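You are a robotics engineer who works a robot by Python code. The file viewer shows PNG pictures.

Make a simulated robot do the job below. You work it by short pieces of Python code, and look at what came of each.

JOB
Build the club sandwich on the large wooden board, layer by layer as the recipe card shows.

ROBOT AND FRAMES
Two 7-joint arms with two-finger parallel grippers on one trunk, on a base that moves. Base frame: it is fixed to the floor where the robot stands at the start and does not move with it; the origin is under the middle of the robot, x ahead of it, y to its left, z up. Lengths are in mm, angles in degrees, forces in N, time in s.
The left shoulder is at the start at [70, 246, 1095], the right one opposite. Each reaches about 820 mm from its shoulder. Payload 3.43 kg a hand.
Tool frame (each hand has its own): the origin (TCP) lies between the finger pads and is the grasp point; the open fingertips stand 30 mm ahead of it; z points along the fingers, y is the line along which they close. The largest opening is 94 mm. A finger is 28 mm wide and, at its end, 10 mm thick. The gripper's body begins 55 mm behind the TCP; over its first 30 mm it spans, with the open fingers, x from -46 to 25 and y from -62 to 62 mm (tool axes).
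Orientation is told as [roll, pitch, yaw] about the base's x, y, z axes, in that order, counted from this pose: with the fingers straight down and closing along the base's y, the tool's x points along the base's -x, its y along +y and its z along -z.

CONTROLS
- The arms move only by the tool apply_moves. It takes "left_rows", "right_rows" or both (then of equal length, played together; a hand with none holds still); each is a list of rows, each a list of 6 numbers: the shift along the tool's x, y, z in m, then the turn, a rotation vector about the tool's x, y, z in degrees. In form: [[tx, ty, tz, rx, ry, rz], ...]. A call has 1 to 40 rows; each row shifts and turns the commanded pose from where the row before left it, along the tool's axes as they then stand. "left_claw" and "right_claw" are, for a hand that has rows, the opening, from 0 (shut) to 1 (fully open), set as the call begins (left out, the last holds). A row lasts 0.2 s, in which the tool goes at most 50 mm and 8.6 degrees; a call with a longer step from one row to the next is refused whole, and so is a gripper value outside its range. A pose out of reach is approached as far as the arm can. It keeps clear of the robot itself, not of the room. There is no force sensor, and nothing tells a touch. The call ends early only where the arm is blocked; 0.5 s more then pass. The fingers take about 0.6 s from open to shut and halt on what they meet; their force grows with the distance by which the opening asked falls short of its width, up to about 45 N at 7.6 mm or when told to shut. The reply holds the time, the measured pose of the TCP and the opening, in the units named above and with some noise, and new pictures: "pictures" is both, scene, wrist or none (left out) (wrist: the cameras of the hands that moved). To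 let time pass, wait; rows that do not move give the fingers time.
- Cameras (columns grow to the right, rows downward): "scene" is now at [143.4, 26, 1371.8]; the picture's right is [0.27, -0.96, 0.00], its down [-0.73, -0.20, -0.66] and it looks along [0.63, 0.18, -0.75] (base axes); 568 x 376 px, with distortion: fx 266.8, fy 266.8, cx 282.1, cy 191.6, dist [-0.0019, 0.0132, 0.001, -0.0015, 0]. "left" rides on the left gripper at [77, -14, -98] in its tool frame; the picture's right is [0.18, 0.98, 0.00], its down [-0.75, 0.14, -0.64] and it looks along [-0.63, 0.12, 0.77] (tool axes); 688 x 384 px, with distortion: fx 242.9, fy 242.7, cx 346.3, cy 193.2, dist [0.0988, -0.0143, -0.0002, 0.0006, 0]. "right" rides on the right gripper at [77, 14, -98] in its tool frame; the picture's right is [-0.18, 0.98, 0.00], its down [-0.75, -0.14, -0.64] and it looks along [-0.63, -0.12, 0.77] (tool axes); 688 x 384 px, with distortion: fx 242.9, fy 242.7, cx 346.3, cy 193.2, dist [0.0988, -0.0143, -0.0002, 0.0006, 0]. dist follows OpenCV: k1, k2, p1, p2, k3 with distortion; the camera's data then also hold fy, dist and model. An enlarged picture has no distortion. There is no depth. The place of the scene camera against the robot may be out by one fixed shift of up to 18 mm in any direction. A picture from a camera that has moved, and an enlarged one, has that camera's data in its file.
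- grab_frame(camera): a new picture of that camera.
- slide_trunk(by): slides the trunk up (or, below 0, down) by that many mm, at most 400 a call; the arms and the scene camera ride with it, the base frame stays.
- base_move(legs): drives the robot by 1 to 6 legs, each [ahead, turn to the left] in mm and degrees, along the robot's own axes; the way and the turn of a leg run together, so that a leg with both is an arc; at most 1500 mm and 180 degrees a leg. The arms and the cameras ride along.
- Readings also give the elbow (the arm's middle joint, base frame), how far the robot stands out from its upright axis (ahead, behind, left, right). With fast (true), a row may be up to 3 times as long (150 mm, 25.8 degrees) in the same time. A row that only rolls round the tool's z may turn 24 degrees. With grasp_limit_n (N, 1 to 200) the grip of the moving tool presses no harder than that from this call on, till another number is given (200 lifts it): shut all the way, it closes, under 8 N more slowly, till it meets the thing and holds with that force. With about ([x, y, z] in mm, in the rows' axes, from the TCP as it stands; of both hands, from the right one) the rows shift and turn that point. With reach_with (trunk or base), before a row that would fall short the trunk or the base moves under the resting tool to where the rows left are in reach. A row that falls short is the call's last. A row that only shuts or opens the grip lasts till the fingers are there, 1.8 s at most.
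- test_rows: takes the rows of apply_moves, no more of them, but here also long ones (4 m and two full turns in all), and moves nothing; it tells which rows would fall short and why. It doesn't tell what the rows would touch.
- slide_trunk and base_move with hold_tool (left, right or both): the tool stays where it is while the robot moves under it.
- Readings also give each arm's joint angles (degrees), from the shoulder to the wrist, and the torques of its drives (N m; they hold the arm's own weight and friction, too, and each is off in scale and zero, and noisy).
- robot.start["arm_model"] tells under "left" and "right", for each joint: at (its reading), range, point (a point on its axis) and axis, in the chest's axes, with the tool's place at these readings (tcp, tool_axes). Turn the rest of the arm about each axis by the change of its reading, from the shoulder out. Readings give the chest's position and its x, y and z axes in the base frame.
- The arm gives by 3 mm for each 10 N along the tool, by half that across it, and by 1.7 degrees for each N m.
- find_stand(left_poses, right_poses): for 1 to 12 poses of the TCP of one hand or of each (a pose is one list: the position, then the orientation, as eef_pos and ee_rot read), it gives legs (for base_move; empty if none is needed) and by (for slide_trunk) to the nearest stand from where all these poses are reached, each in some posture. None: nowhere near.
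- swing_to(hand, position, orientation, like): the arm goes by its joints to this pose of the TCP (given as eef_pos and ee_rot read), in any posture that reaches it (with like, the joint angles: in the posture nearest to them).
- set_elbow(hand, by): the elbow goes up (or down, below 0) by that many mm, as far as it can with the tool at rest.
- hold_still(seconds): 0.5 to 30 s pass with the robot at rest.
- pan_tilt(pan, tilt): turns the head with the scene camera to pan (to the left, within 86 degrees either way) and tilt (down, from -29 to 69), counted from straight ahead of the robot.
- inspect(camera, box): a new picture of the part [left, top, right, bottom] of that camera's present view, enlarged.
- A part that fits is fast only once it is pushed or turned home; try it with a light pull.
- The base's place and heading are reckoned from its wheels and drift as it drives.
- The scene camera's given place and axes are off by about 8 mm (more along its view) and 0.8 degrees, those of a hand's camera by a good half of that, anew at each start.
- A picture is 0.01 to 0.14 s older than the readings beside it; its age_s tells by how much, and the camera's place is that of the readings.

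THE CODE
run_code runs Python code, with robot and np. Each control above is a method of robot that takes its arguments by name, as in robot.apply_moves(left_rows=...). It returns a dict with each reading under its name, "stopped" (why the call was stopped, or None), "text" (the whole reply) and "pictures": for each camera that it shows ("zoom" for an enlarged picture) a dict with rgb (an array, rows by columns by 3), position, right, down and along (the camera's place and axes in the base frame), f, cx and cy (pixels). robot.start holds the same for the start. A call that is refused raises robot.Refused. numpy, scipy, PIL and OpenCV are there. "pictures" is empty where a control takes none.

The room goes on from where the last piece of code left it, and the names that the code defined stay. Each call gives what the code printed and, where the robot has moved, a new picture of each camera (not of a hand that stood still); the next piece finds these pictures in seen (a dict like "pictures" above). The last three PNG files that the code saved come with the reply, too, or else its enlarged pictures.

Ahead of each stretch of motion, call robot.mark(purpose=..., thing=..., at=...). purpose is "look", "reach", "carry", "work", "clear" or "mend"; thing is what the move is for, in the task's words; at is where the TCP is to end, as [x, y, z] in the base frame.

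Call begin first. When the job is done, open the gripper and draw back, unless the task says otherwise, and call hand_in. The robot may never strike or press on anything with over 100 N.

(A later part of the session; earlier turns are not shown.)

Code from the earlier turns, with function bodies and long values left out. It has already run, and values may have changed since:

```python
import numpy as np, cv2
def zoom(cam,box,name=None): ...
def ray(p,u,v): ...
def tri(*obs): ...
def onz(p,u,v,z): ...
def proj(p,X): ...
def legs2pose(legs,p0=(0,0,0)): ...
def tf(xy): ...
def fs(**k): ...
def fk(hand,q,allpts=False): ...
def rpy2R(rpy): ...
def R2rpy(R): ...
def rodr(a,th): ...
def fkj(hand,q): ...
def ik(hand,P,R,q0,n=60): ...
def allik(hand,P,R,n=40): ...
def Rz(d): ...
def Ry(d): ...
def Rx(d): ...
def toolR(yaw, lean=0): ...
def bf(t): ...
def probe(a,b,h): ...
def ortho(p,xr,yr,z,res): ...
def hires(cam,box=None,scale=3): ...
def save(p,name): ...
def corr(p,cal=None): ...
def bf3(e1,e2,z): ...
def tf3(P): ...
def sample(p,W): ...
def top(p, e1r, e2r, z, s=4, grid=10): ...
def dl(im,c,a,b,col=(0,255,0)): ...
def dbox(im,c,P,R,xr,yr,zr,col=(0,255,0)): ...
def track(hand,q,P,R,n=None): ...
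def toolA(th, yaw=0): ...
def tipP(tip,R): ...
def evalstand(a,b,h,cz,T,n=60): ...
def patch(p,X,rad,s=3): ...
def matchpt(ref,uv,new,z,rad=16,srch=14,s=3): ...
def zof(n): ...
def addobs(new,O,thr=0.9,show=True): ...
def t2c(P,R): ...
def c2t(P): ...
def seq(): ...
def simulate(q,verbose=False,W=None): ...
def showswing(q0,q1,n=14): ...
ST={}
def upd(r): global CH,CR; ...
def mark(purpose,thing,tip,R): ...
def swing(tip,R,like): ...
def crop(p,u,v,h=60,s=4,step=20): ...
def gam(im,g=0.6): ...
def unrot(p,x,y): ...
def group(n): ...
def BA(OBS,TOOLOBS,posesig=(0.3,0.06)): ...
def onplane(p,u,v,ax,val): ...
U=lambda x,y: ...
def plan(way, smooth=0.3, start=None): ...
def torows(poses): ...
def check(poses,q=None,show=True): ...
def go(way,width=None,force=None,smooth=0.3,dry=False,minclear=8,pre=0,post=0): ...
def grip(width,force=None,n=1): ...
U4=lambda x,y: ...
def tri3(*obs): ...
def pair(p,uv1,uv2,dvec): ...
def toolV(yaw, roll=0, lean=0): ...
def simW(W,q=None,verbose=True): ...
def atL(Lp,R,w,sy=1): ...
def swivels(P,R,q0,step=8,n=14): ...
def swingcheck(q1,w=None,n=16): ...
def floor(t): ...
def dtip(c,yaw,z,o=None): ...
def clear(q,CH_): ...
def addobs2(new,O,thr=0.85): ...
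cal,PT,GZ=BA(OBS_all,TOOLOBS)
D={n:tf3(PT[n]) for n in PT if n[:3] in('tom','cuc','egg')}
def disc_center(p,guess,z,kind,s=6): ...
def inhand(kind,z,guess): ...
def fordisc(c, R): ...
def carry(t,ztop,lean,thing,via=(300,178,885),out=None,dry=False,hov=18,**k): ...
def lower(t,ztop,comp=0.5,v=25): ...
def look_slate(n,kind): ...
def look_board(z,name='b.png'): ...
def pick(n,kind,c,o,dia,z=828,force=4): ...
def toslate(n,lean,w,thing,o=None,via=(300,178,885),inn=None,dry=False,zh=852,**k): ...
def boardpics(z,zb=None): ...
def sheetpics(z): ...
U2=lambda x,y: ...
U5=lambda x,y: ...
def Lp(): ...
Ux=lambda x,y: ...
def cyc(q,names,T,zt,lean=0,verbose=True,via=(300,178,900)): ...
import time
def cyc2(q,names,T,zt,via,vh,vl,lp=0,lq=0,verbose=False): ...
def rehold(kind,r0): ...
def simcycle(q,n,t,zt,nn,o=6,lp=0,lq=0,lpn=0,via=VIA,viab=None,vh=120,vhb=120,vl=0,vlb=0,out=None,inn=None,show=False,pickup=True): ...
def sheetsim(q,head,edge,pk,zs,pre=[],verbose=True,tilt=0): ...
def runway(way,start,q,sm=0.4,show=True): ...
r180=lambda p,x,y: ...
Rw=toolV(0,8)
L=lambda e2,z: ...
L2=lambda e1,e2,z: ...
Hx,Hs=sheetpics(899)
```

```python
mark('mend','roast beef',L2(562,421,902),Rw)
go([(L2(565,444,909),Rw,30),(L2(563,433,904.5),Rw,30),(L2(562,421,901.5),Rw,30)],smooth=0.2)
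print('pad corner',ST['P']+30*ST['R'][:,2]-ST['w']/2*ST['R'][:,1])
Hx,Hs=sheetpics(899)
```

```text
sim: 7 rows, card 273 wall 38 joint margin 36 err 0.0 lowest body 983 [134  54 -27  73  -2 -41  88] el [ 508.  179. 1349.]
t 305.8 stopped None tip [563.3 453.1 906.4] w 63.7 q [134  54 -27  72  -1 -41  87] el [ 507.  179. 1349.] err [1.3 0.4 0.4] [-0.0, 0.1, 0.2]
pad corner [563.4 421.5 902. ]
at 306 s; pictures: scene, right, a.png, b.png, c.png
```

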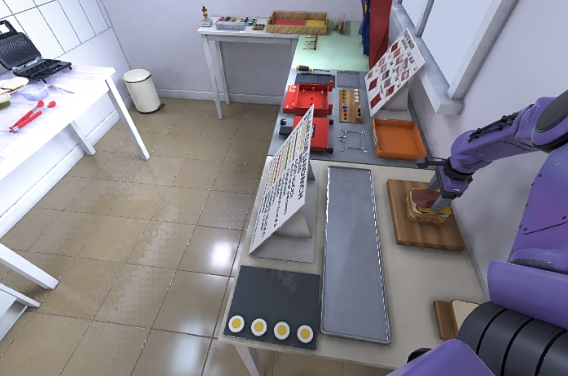

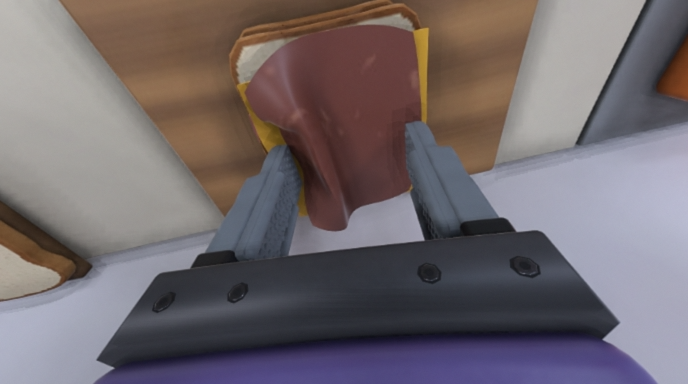

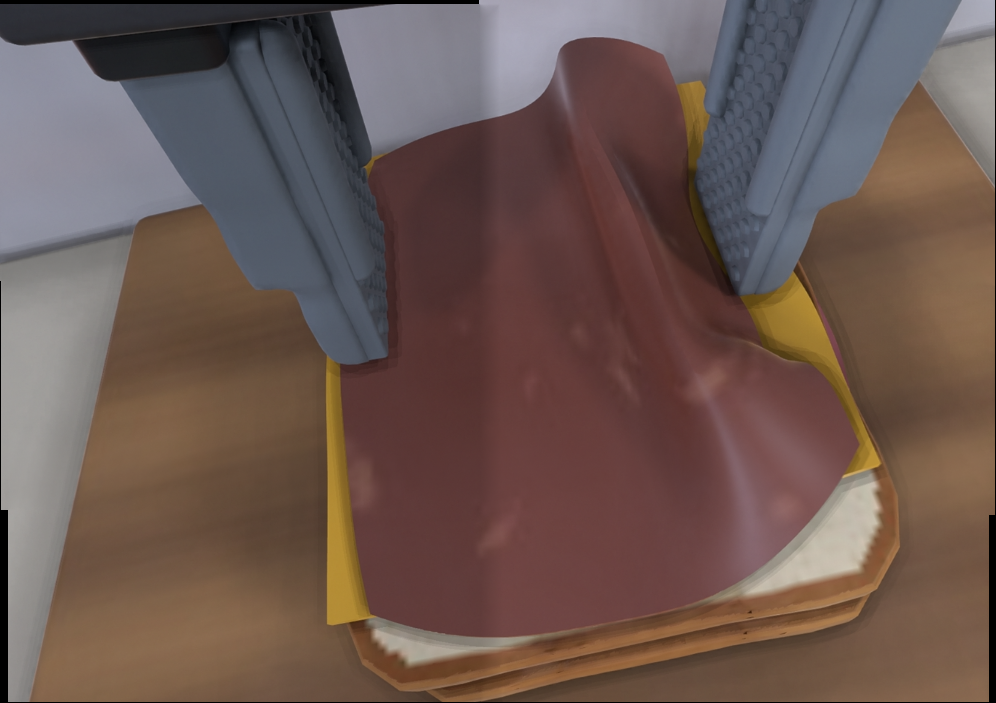

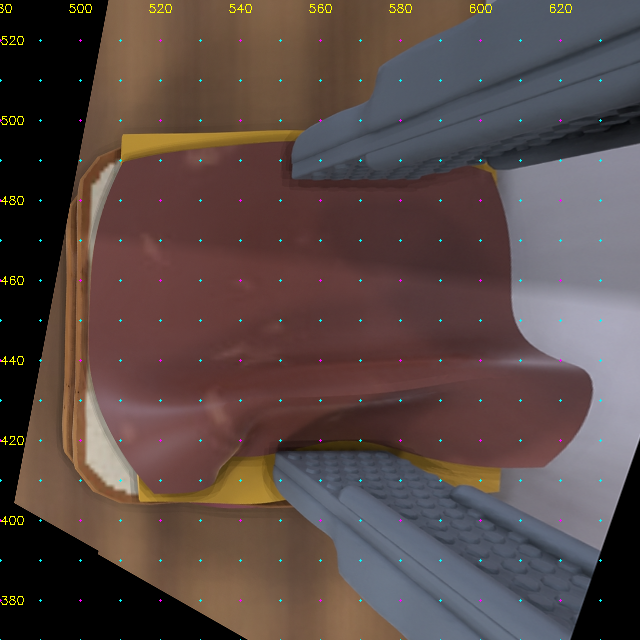

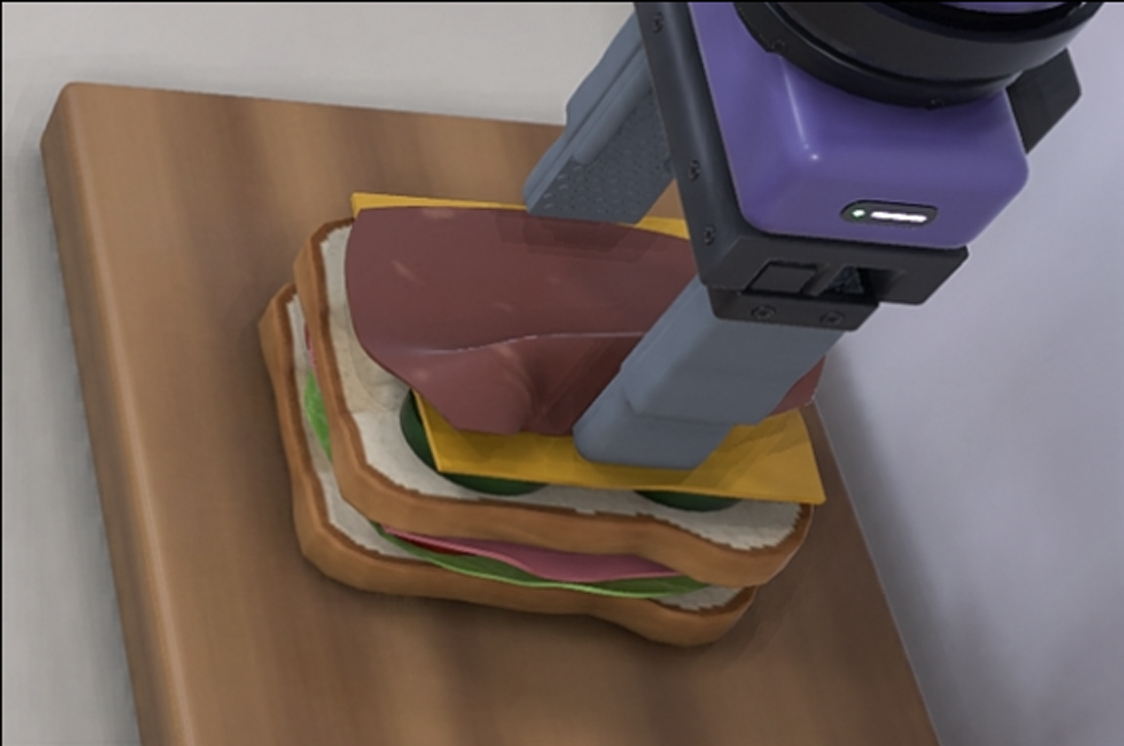

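```python
Rw2=toolV(0,-4);L3=lambda e1,e2,z:atL((e1,e2,z),Rw2,90,-1)
Rm=toolV(0,2)
mark('mend','roast beef',L3(570,420,898),Rw2)
way=[(atL((566,414,915),toolV(0,5),90,-1),toolV(0,5),45),(atL((570,426,923),Rm,90,-1),Rm,45),(L3(570,436,921),Rw2,35),(L3(570,439,915),Rw2,25),(L3(570,443,906),Rw2,25),(L3(570,444,897.8),Rw2,20)]
go(way,width=90,smooth=0.2)
print('pad corner',ST['P']+30*ST['R'][:,2]-ST['w']/2*ST['R'][:,1])
Hx,Hs=sheetpics(899)
```

```text
sim: 12 rows, card 271 wall 34 joint margin 27 err 0.3 lowest body 976 [ 94  54   0  29  18 -80  97] el [ 480.  205. 1237.]
t 308.8 stopped None tip [569.5 489.5 894.5] w 89.7 q [ 92  54   1  27  19 -81  97] el [ 477.  203. 1234.] err [-0.5  0.7 -0.2] [-0.1, -0.0, -0.0]
pad corner [569.5 444.8 897.7]
at 309 s; pictures: scene, right, a.png, b.png, c.png
```

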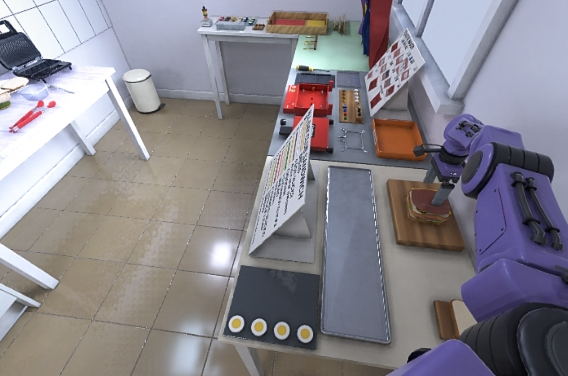

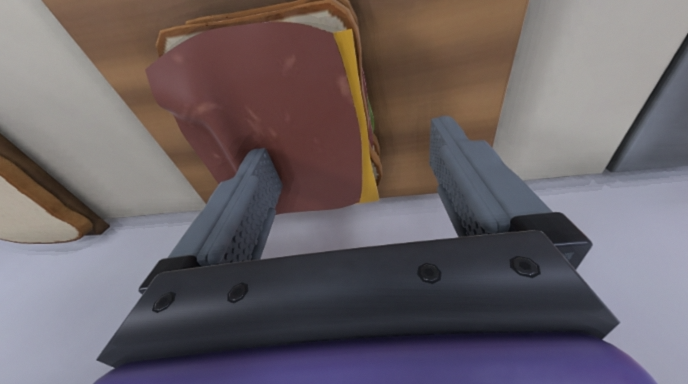

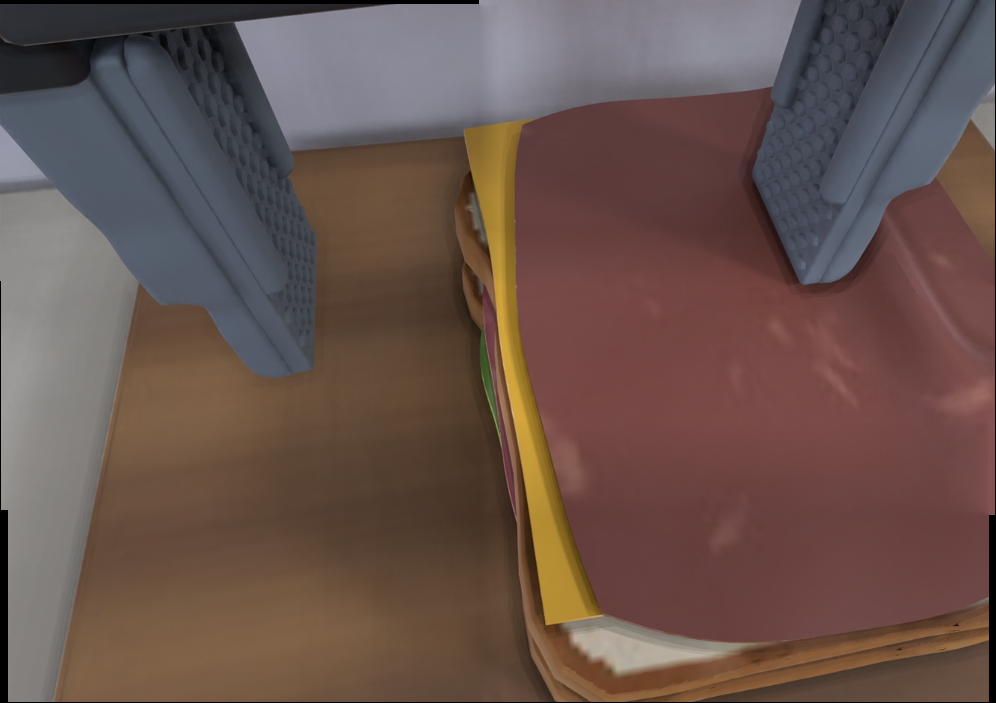

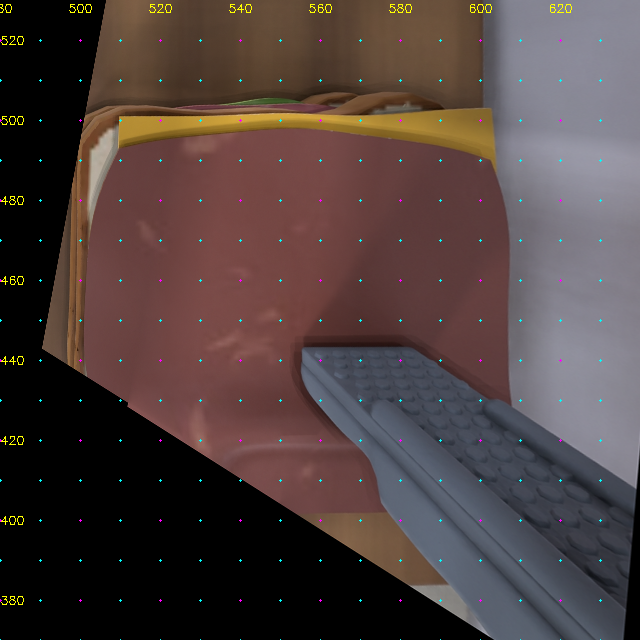

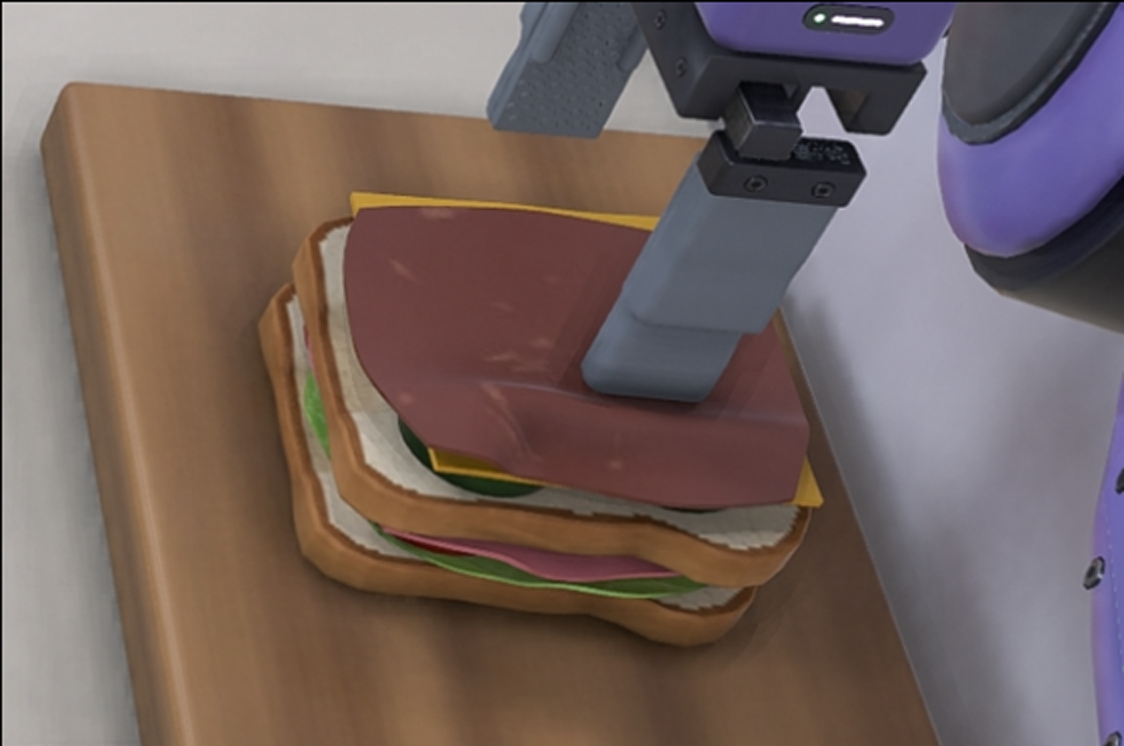

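```python
t0=ST['cP']+30*ST['cR'][:,2]
mark('clear','roast beef',t0+[-12,-25,34],toolV(8))
go([(t0+[0,0,18],Rw2,60),(t0+[-12,-25,34],toolV(8),90)],smooth=0.3)
Hx,Hs=sheetpics(899)
```

```text
sim: 5 rows, card 264 wall 34 joint margin 28 err 0.2 lowest body 980 [127  54 -19  60   2 -61  88] el [ 500.  188. 1331.]
t 310.3 stopped None tip [559.4 464.6 929.1] w 89.7 q [128  55 -18  60   0 -62  88] el [ 503.  185. 1329.] err [1.6 0.6 0.4] [0.17, 0.23, -0.1]
at 310 s; pictures: scene, right, a.png, b.png, c.png
```

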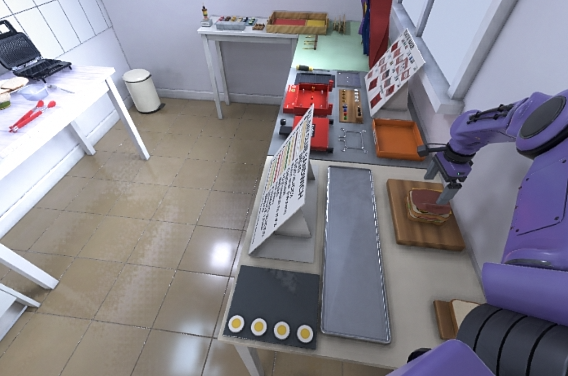

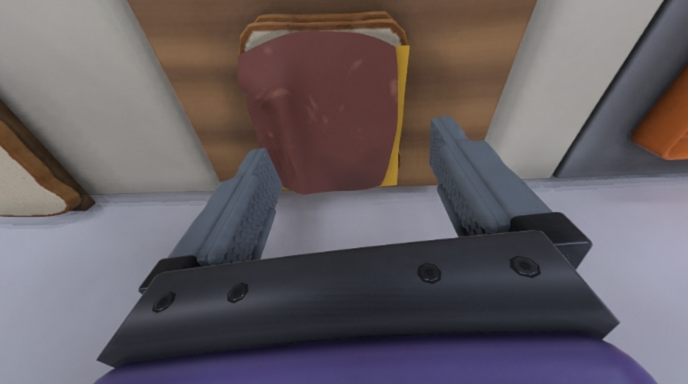

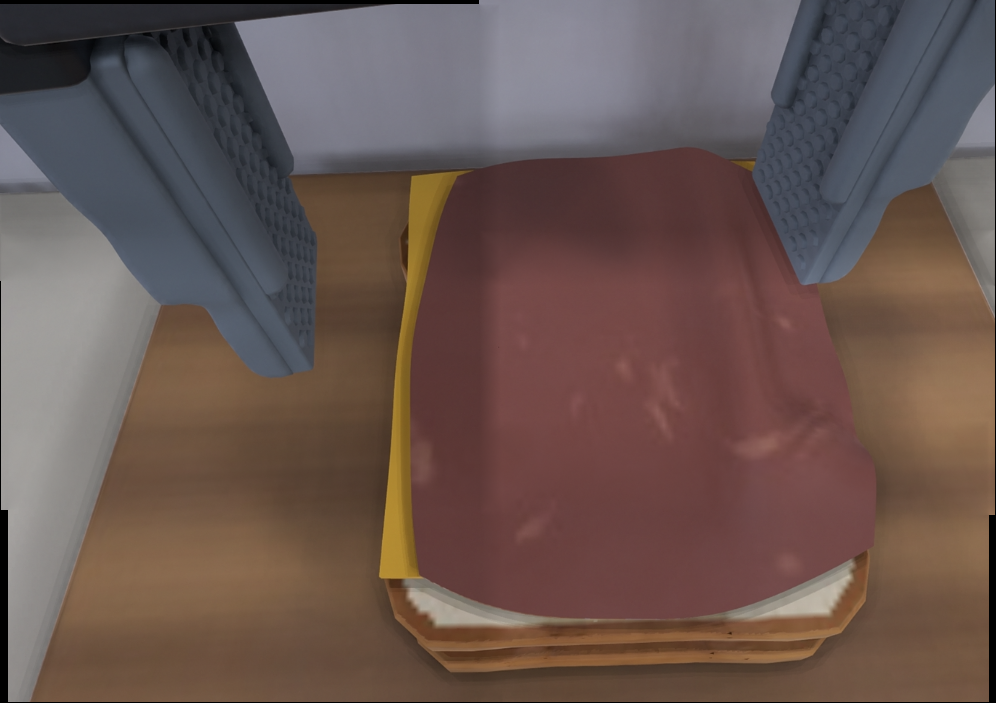

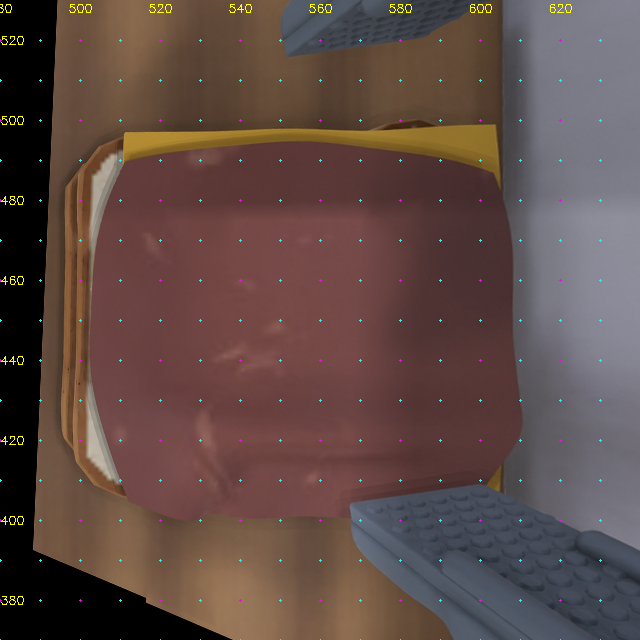

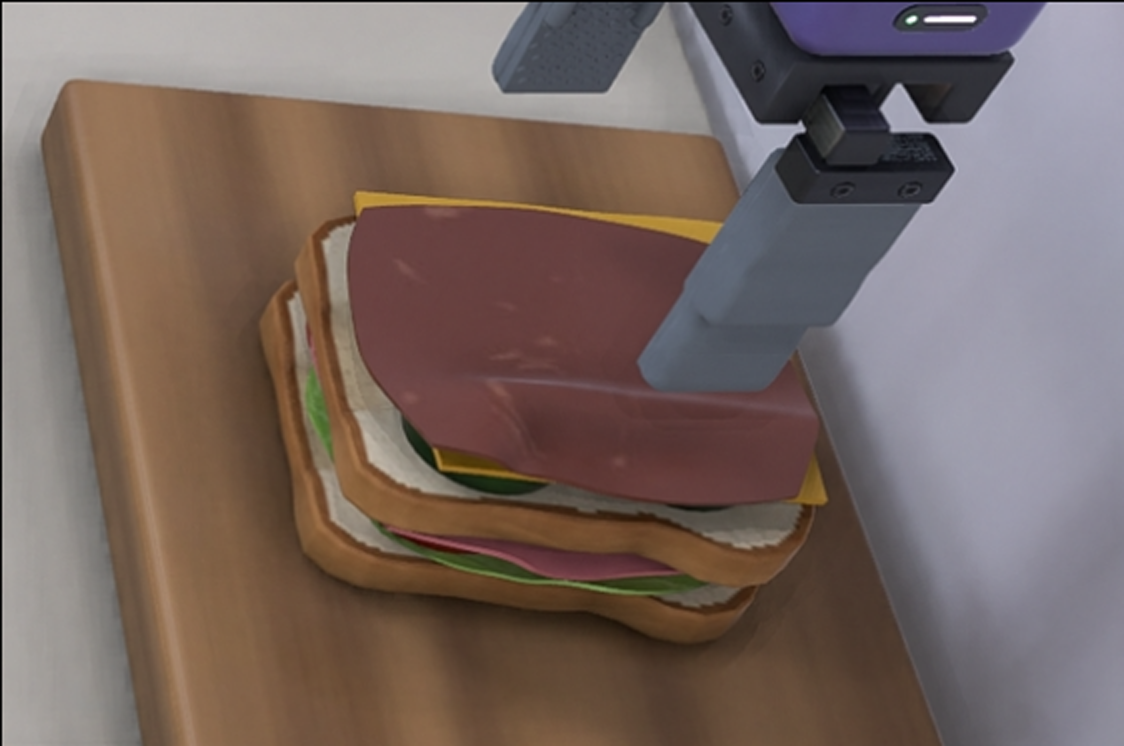

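```python
for h_,s_ in [((755,445),(497,392)),((786,322),(618,461)),((787,562),(410,398)),((624,368),(543,341)),((533,525),(405,269)),((577,405),(503,304)),((523,341),(562,268)),((873,545),(437,446))]:
    print(tri3(r180(Hx,*h_),(Hs,s_[0]/2,s_[1]/2)))
STACK=903;ZE=907.5
TE=[(579.5,471.5),(579.5,429),(533.5,471.5),(533.5,429)]
Rp=toolV(135);h=dtip(D['egg3'],135,852,0.5)
for via in [(315,176,886),(300,160,880),(290,170,875)]:
    st,q,w=runway([((500,390,932),toolV(30),150),(via,toolV(120),190,41),(h+[8,8,12],Rp,150),(h,Rp,70)],(ST['cP'],ST['cR']),ST['q'],0.45)
    for n,t,nn,o in zip(['egg3','egg2','egg1','egg0'],TE,['egg2','egg1','egg0',None],[1,6,6,6]):
        a=simcycle(q,n,t,ZE,nn,o=o,via=via);q=a[3];print('  ',n,a[0],a[1],a[2])
```

```text
(array([529.6, 424.3, 903.8]), [0.3, 0.3])
(array([557.6, 410.1, 898.8]), [0.4, 0.4])
(array([509.5, 422.1, 900.6]), [0.4, 0.4])
(array([548.2, 448.1, 898.6]), [0.7, 0.7])
(array([518. , 468.7, 898.4]), [0.6, 0.6])
(array([540.3, 458.9, 899.3]), [0.7, 0.7])
(array([554.4, 469.8, 903.3]), [0.4, 0.4])
(array([511.8, 405.8, 902.2]), [0.1, 0.1])
sim: 23 rows, card 86 wall 51 joint margin 1 err 6.7 lowest body 937 [131 -22  14 138 -25  13  35] el [ 170.   39. 1407.]
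   egg3 [75.2 21.1  1.   5. ] [124. -22.  12. 135. -14.  15.  22.] [116.  54. -17.  52.  11. -63.  45.]
   egg2 [66.1 24.7  1.  19.9] [126. -22.  17. 127.   1.   6.  17.] [127.  47. -33.  70.  19. -51.  35.]
   egg1 [57.6 70.7  1.  21.8] [126. -22.  20. 118. -26.  -4.  52.] [122.  56.  -9.  60.  -7. -59.  57.]
   egg0 [57.3 70.7  1.   2.1] [121. -22.  24. 107. -39. -18.  69.] [138.  58. -20.  75. -18. -52.  61.]
sim: 23 rows, card 85 wall 50 joint margin 1 err 6.6 lowest body 937 [131 -22  14 138 -25  13  35] el [ 170.   39. 1407.]
   egg3 [76.9 21.1  1.   5. ] [124. -22.  12. 135. -14.  15.  22.] [116.  54. -17.  52.  11. -63.  45.]
   egg2 [69.8 24.7  1.  19.9] [126. -22.  17. 127.   1.   6.  17.] [127.  47. -33.  70.  19. -51.  35.]
   egg1 [63.1 70.7  1.  21.8] [126. -22.  20. 118. -26.  -4.  52.] [122.  56.  -9.  60.  -7. -59.  57.]
   egg0 [62.  70.7  1.   2.1] [121. -22.  24. 107. -39. -18.  69.] [138.  58. -19.  75. -19. -52.  62.]
sim: 23 rows, card 72 wall 50 joint margin 1 err 6.8 lowest body 937 [131 -22  14 138 -25  13  35] el [ 170.   39. 1407.]
   egg3 [66.5 21.1  1.   4.9] [124. -22.  12. 135. -14.  15.  22.] [116.  54. -17.  52.  12. -62.  45.]
   egg2 [60.  24.7  1.  19.9] [126. -22.  17. 127.   1.   6.  17.] [127.  47. -33.  70.  19. -51.  35.]
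   egg1 [52.9 70.7  1.  21.8] [126. -22.  20. 118. -26.  -4.  52.] [122.  56.  -9.  60.  -7. -59.  57.]
   egg0 [53.2 70.7  1.   2.2] [121. -22.  24. 107. -39. -18.  69.] [138.  58. -20.  75. -18. -52.  61.]
at 310 s; pictures: none, as the robot has not moved
```

```python
def eggsim(q,start,hp,lean,via,vh,vl,vhb=None,vlb=None,names=['egg3','egg2','egg1','egg0'],verbose=False):
    res=[];vhb=vh if vhb is None else vhb;vlb=vl if vlb is None else vlb
    Rp,Rq=toolV(hp,0,lean),toolV(45,0,lean);st=start
    def run(way,sm):
        nonlocal st,q
        ps=plan(way,sm,st);w,q=check(ps,q,False);res.append(w);st=ps[-1]
    for i,(n,t) in enumerate(zip(names,TE[4-len(names):])):
        o=1 if n=='egg3' else 6;h=dtip(D[n],hp,852,o);t0=st[0]+30*st[1][:,2]
        first=[((500,390,932),toolV(30),150)] if n=='egg3' else [(t0+[0,0,26],Rq,80),(t0+[-25,-25,42],Rq,150)]
        run(first+[(via,toolV(vhb,0,vlb),190,41),(h+[8,8,12],Rp,150),(h,Rp,70),(h-[0,0,24],Rp,40)],.45);qp=q
        hq=dtip(t,45,ZE+14,o)
        run([(h+[0,0,6],Rp,90),(via,toolV(vh,0,vl),190),(hq+[-25,-25,22],Rq,190,41),(hq,Rq,90),(hq-[0,0,18],Rq,45)],.45)
        if verbose: print(n,np.round(qp),np.round(q),np.round(res[-2],1),np.round(res[-1],1))
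        if max(res[-1][3],res[-2][3])>2: break
    r=np.array(res);return np.round([r[:,0].min(),r[:,1].min(),r[:,2].min(),r[:,3].max(),len(res)],1),q
t0=time.time();out=[]
for hp in (90,135,160,180):
    for lean in (0,5,10):
        for vh in (hp-30,hp-5):
            w,_=eggsim(ST['q'],(ST['cP'],ST['cR']),hp,lean,(295,175,880),vh,lean);print(hp,lean,vh,w)
print(time.time()-t0)
```

```text
90 0 60 [73.3 21.1  1.   3.2  2. ]
90 0 85 [73.3 21.1  1.   3.1  2. ]
90 5 60 [76.2 26.8  1.  10.7  2. ]
90 5 85 [83.  26.8  1.   9.5  2. ]
90 10 60 [78.2 32.7  1.   9.1  2. ]
90 10 85 [92.2 32.7  1.   6.6  2. ]
135 0 105 [73.5 21.1  1.   7.5  2. ]
135 0 130 [73.3 21.1  1.   7.3  2. ]
135 5 105 [88.4 26.8  1.   4.4  2. ]
135 5 130 [91.5 26.8  1.   4.   2. ]
135 10 105 [102.5  32.7   1.   22.4   2. ]
135 10 130 [109.7  32.7   1.   22.9   2. ]
160 0 130 [73.3 21.1  1.   7.8  2. ]
160 0 155 [72.9 21.1  1.   7.5  2. ]
160 5 130 [91.7 26.8  1.   2.8  2. ]
160 5 155 [92.2 26.8  1.   2.6  2. ]
160 10 130 [110.1  32.7   1.   20.3   2. ]
160 10 155 [111.1  32.7   1.   18.9   2. ]
180 0 150 [72.9 21.1  1.   7.6  2. ]
180 0 175 [48.2 21.1  4.1  0.3  8. ]
180 5 150 [83.1 26.8  1.   2.7  4. ]
180 5 175 [59.  26.8  1.9  0.3  8. ]
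180 10 150 [110.9  32.7   1.    9.9   2. ]
180 10 175 [106.1  32.7   1.    7.7   2. ]
13.987516641616821
at 310 s; pictures: none, as the robot has not moved
```

```python
for via in [(295,175,880),(260,165,870),(320,190,885)]:
  for hp,vh,vl in [(180,175,0),(180,185,0),(190,185,0),(170,175,0),(170,170,0),(180,165,0),(180,175,-5)]:
    w,q=eggsim(ST['q'],(ST['cP'],ST['cR']),hp,0,via,vh,vl);print(via,hp,vh,vl,w)
w,q=eggsim(ST['q'],(ST['cP'],ST['cR']),180,0,(295,175,880),175,0,verbose=True)
```

```text
(295, 175, 880) 180 175 0 [48.2 21.1  4.1  0.3  8. ]
(295, 175, 880) 180 185 0 [48.2 21.1  4.1  0.3  8. ]
(295, 175, 880) 190 185 0 [47.9 21.1  4.2  0.3  8. ]
(295, 175, 880) 170 175 0 [48.5 21.1  4.1  0.3  8. ]
(295, 175, 880) 170 170 0 [48.4 21.1  4.1  0.3  8. ]
(295, 175, 880) 180 165 0 [48.4 21.2  1.  65.6  8. ]
(295, 175, 880) 180 175 -5 [40.7 21.1  4.5  0.3  8. ]
(260, 165, 870) 180 175 0 [42.9 21.1  4.9  0.3  8. ]
(260, 165, 870) 180 185 0 [42.7 21.1  5.   0.3  8. ]
(260, 165, 870) 190 185 0 [42.5 21.1  5.   0.3  8. ]
(260, 165, 870) 170 175 0 [43.1 21.1  1.  66.2  8. ]
(260, 165, 870) 170 170 0 [46.8 21.2  1.  32.   6. ]
(260, 165, 870) 180 165 0 [42.5 21.1  1.  65.6  8. ]
(260, 165, 870) 180 175 -5 [32.1 21.1  5.1  0.3  8. ]
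(320, 190, 885) 180 175 0 [47.1 21.2  3.9  0.3  8. ]
(320, 190, 885) 180 185 0 [47.  21.1  3.9  0.3  8. ]
(320, 190, 885) 190 185 0 [46.7 21.1  3.9  0.3  8. ]
(320, 190, 885) 170 175 0 [47.4 21.2  3.8  0.3  8. ]
(320, 190, 885) 170 170 0 [47.3 21.1  3.8  0.3  8. ]
(320, 190, 885) 180 165 0 [47.2 21.1  3.8  0.3  8. ]
(320, 190, 885) 180 175 -5 [40.4 21.2  4.2  0.3  8. ]
egg3 [ 111.   20.   24.  135. -113.  -42.   76.] [118.  61.  -7.  52.  -5. -64.  52.] [ 73.1  50.5   4.1   0.3 913. ] [ 73.5  21.1   4.9   0.3 917.5]
egg2 [ 113.    8.   27.  127. -102.  -34.   72.] [138.  60. -24.  70. -13. -54.  53.] [ 65.6  21.2   8.3   0.3 913. ] [ 65.7  24.7   8.5   0.3 917.5]
egg1 [116.  -5.  28. 118. -83. -26.  59.] [122.  55. -10.  60.  -5. -59.  56.] [ 56.4  24.8  10.3   0.3 913. ] [ 58.2  70.7  10.3   0.3 917.5]
egg0 [114. -10.  30. 108. -64. -29.  45.] [136.  54. -22.  75. -10. -50.  56.] [ 48.2  70.8  11.    0.3 913. ] [ 50.3  70.7  11.    0.3 917.6]
at 310 s; pictures: none, as the robot has not moved
```

```python
HP=180;VH=178;VIA=(300,180,882)
def pick(n,kind,c,o,dia,z=828,force=4):
    R=ST['cR'];c=c+1.2*R[:,1];tip=dtip(c,HP,z,o)
    r=go([(tip+[0,0,8],R,50),(tip,R,28)],smooth=0.25)
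    if r is None or ST['P'][2]-ST['cP'][2]>2.5: print('HIGH - not closing');return False
    grip(dia-4.5,force=force)
    H=inhand(kind,GZ[kind],c);save(np.rot90(H['rgb'],2).copy(),'c.png')
    return abs(ST['w']-dia)<2.5
def carry(t,ztop,lean,thing,via=VIA,dry=False,hov=18,**k):
    Rp,Rq,Rv=ST['cR'],toolV(45,0,lean),toolV(VH,0,lean)
    mark('carry',thing,fordisc([*t,ztop],Rq),Rq)
    t0=ST['cP']+30*Rp[:,2];h=fordisc([*t,ztop+hov],Rq)
    return go([(t0+[0,0,30],Rp,90),(via,Rv,190),(h+[-25,-25,22],Rq,190,41),(h,Rq,90)],smooth=0.45,dry=dry,**k)
def toslate(n,lean,w,thing,o=None,via=VIA,dry=False,zh=852,**k):
    Rp,Rq,Rv=toolV(HP,0,lean),ST['cR'],toolV(VH,0,lean)
    t0=ST['cP']+30*Rq[:,2];h=dtip(D[n],HP,zh,o)
    mark('clear',thing,t0+[0,0,30],Rq)
    if not dry and abs(ST['w']-w)>2:
        grip(w);Hx=hires('right',[260,30,470,235],4);save(np.rot90(Hx['rgb'],2).copy(),'b.png');ST['rel']=Hx
    mark('reach',thing,dtip(D[n],HP,828,o),Rp)
    return go([(t0+[0,0,26],Rq,80),(t0+[-25,-25,42],Rq,150),(via,Rv,190,41),(h+[8,8,12],Rp,150),(h,Rp,70)],smooth=0.45,dry=dry,**k)
Rp=toolV(HP);h=dtip(D['egg3'],HP,852,2)
mark('reach','first egg slice',dtip(D['egg3'],HP,828,2),Rp)
r=go([((500,390,932),toolV(40),150,41),(VIA,toolV(VH),190,41),(h+[8,8,12],Rp,150),(h,Rp,70)],width=46,smooth=0.45)
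H,c=look_slate('egg3','egg');save(np.rot90(H['rgb'],2).copy(),'a.png');save(top(H,(170,260),(0,80),833.1,7),'b.png')
```

```text
sim: 30 rows, card 74 wall 50 joint margin 4 err 0.3 lowest body 937 [ 116   23   25  138 -108  -43   72] el [ 324.  196. 1346.]
t 316.8 stopped None tip [211.3  44.6 852.7] w 46.6 q [ 115   25   24  138 -108  -44   71] el [ 330.  201. 1347.] err [2.4 3.7 0.7] [-0.2, -0.2, -0.2]
egg3 seen [206.3  43.5 833.1] 10.9 372 was [206.8  41.  833.1]
at 317 s; pictures: scene, right, a.png, b.png
```

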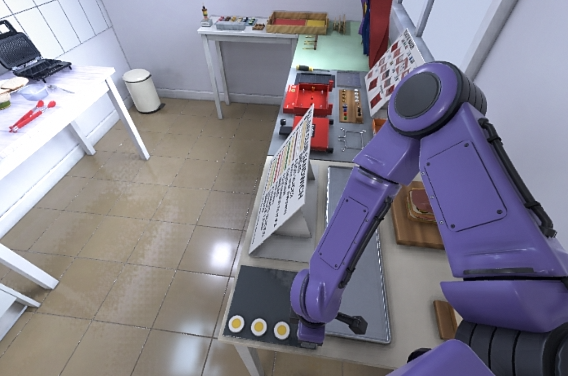

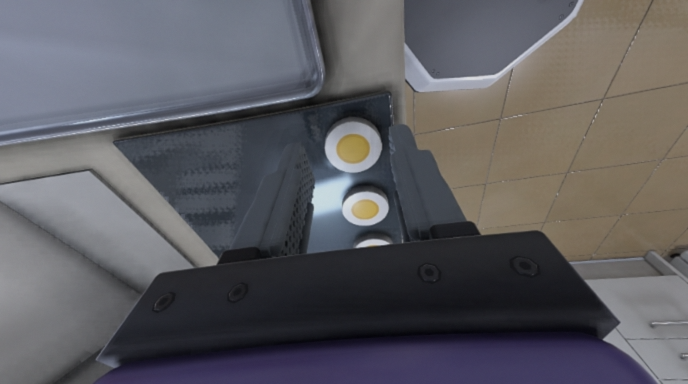

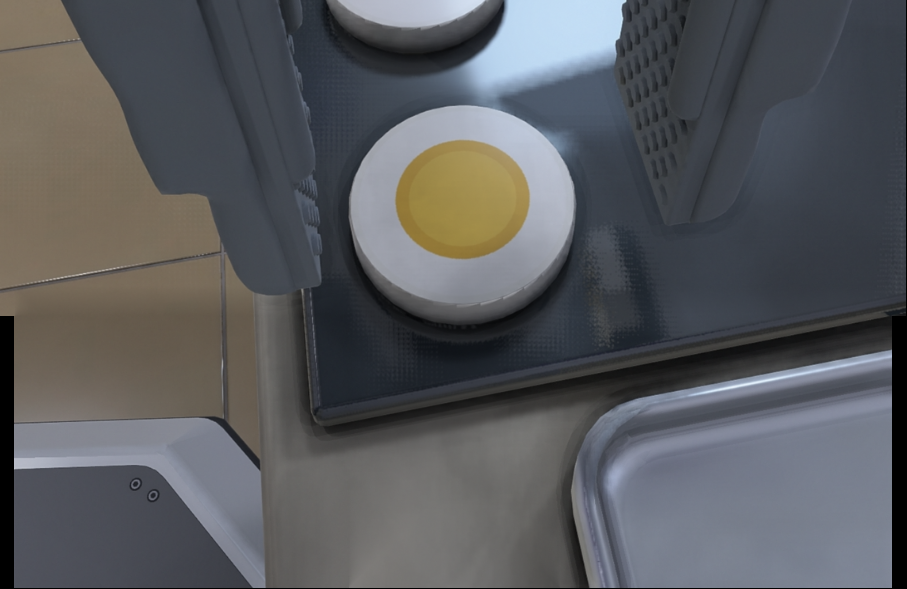

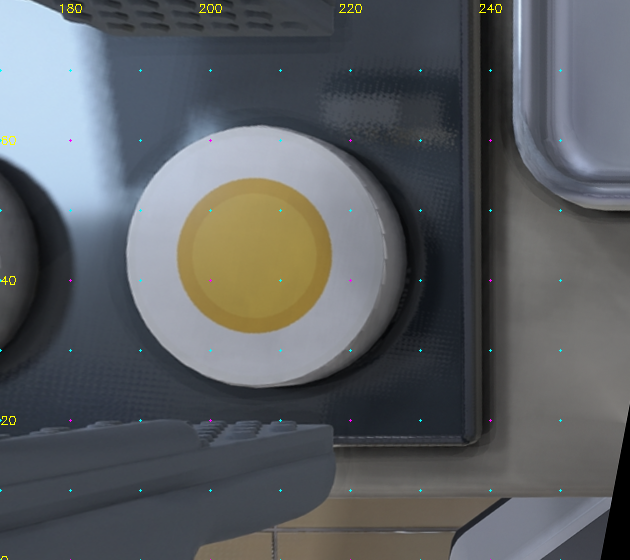

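```python
ok=pick('egg3','egg',c+[0,-0.4,0],2,37.6,z=827.7,force=4);print(ok)
```

```text
sim: 5 rows, card 111 wall 245 joint margin 6 err 0.0 lowest body 913 [ 109   24   25  134 -112  -45   74] el [ 321.  205. 1319.]
t 318.1 stopped None tip [208.4  42.2 827.2] w 46.6 q [ 110   24   25  134 -112  -44   74] el [ 322.  204. 1319.] err [-0.1  0.5 -0.5] [-0.2, -0.2, -0.2]
t 319.6 stopped None tip [207.8  42.5 827.7] w 36.8 q [ 110   24   25  134 -112  -45   74] el [ 320.  204. 1321.] err [-0.6  0.6  0. ] [0.0, 0.0, -0.2]
disc [204.7  43.2 833.1] r 11.11 n 381 in tool [-3.1 -0.6 24.6]
True
at 320 s; pictures: scene, right, c.png
```

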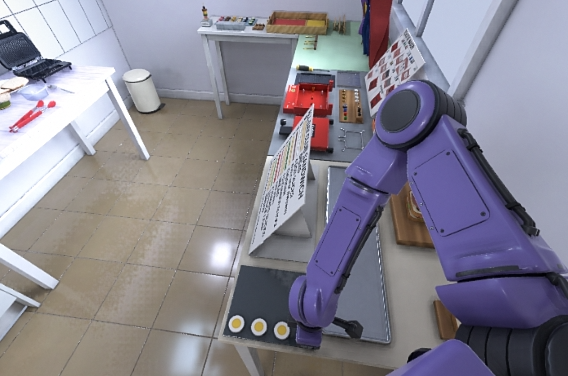

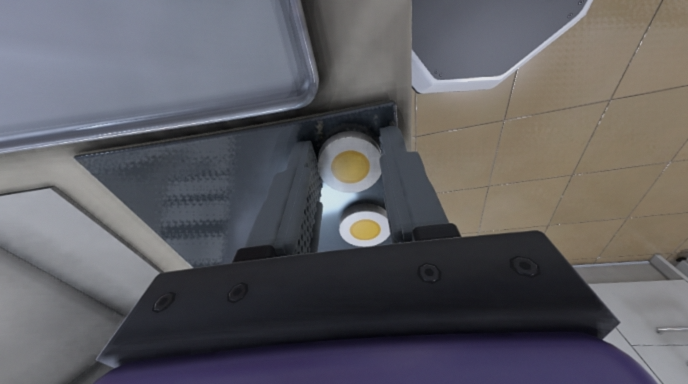

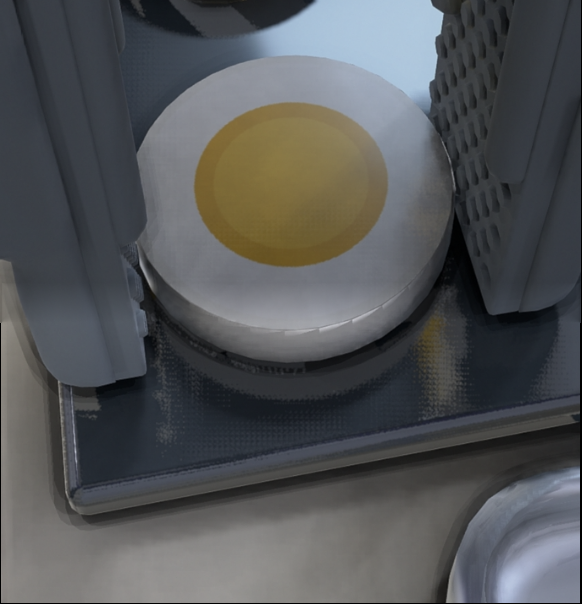

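```python
ZE=907.3
r=carry(TE[0],ZE,0,'first egg slice')
Hx=hires('right',[220,0,480,230],3);save(np.rot90(Hx['rgb'],2).copy(),'a.png');save(top(Hx,(480,640),(370,530),899,4),'b.png')
H,h=rehold('egg',11.0)
Hs=hires('scene',[398,175,460,230],6);save(cv2.resize(Hs['rgb'],None,fx=2,fy=2,interpolation=cv2.INTER_CUBIC),'c.png')
```

```text
sim: 27 rows, card 75 wall 23 joint margin 5 err 0.3 lowest body 917 [123  61  -9  54  -7 -65  54] el [ 520.  184. 1307.]
t 325.5 stopped None tip [578.2 470.2 920.5] w 37.0 q [123  61  -9  53  -7 -65  53] el [ 519.  181. 1308.] err [0.9 0.8 0.6] [0.14, 0.0, 0.1]
in tool now [-1.8 -1.7 23.7] was [-3.1 -0.6 24.6] 11.0 374
at 325 s; pictures: scene, right, a.png, b.png, c.png
```

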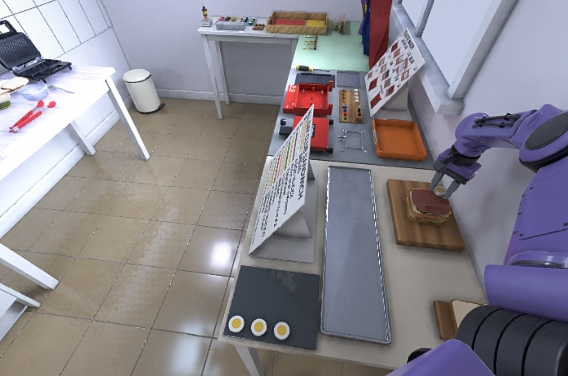

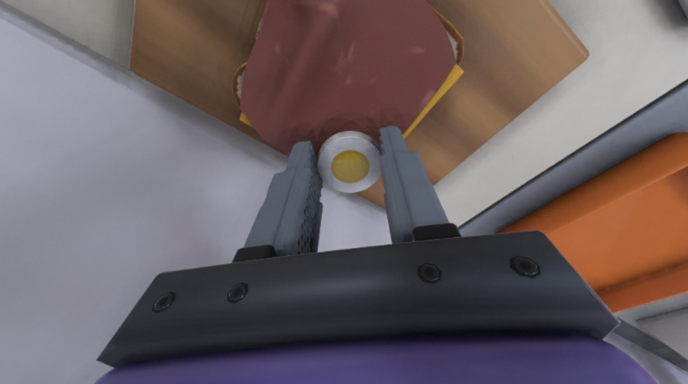

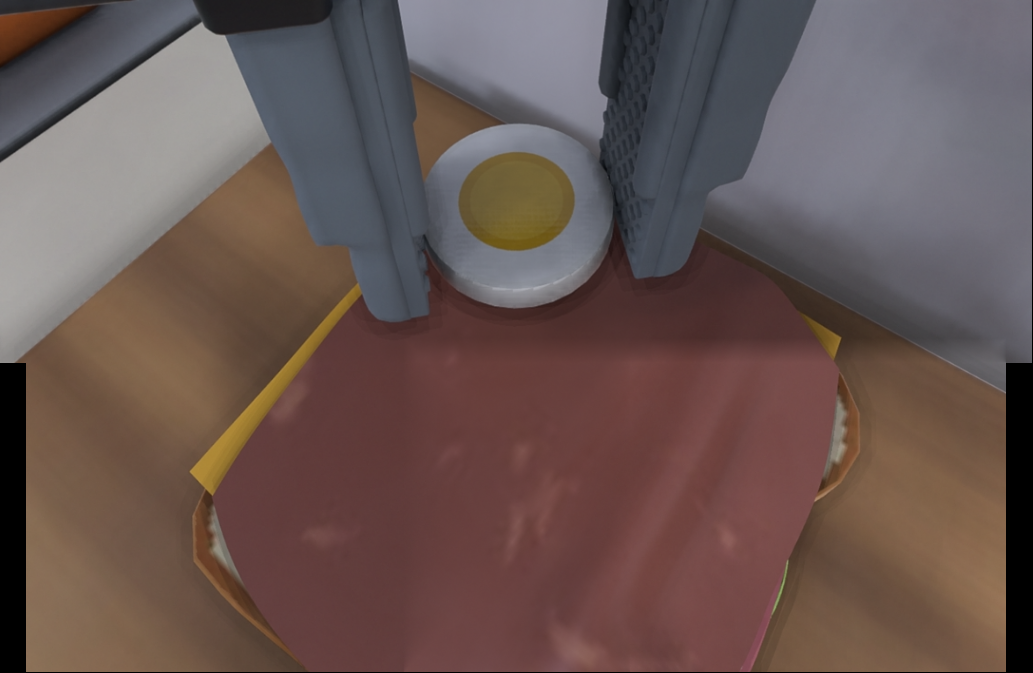

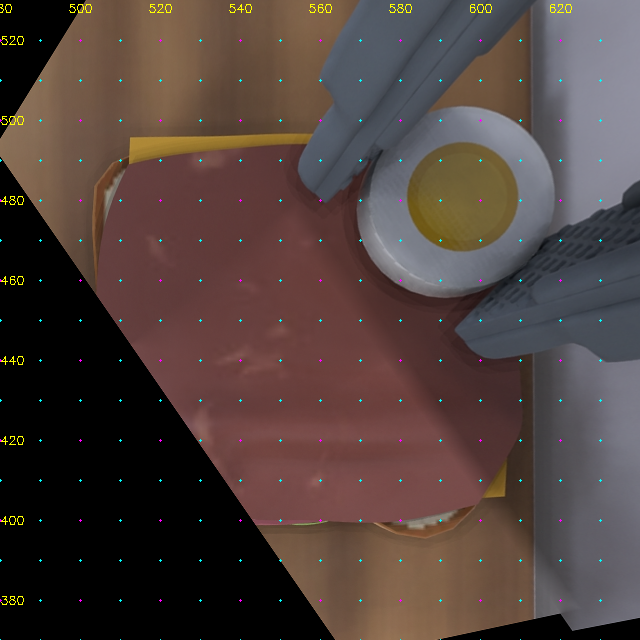

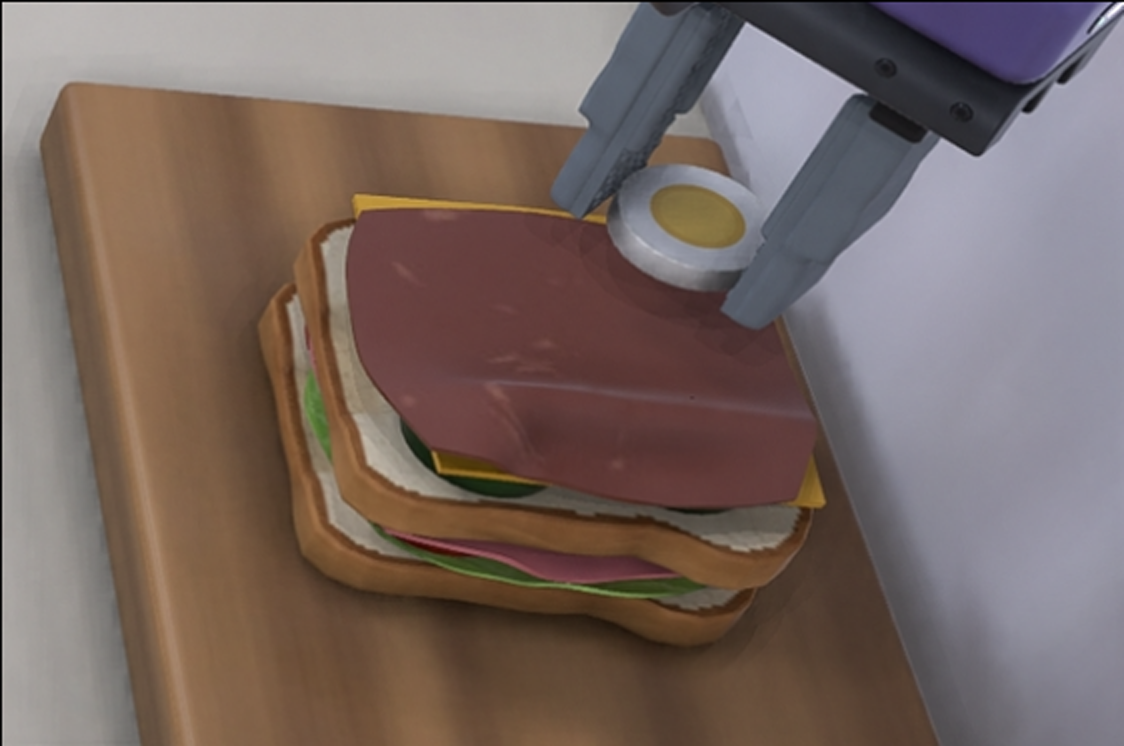

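```python
ST['hold']=(ST['hold']+h)/2
lower((578.5,471.0),ZE-0.3,comp=0)
r=toslate('egg2',0,45,'second egg slice',o=6)
H,c=look_slate('egg2','egg');save(np.rot90(H['rgb'],2).copy(),'a.png')
print(disc_center(ST['rel'],(578.5,471),907,'egg'))
```

```text
sim: 5 rows, card 292 wall 23 joint margin 47 err 0.0 lowest body 986 [118  61  -6  52  -6 -63  53] el [ 517.  188. 1295.]
t 326.8 stopped None tip [577.9 470.7 901.4] w 37.0 q [117  61  -6  51  -5 -64  52] el [ 519.  189. 1292.] err [1.1 1.4 0.3] [0.07, -0.07, 0.4]
slice top centre at [579.6 472.4 907.3]
t 327.3 stopped None tip [577.8 471.  901.2] w 45.0 q [117  61  -6  51  -5 -64  52] el [ 517.  189. 1290.] err [1.1 1.7 0.1] [0.14, -0.0, -0.3]
sim: 29 rows, card 65 wall 23 joint margin 8 err 0.2 lowest body 937 [116  12  29 131 -97 -37  69] el [ 269.  173. 1359.]
t 333.5 stopped None tip [156.5  40.3 852.8] w 45.0 q [115  13  30 131 -97 -40  69] el [ 272.  175. 1357.] err [-0.2 -0.4  0.8] [0.2, -0.0, -0.1]
egg2 seen [150.6  43.1 833.1] 10.89 388 was [150.7  40.6 833.1]
(array([580.9, 472.2, 907. ]), np.float64(10.9), 370)
at 334 s; pictures: scene, right, b.png, a.png
```

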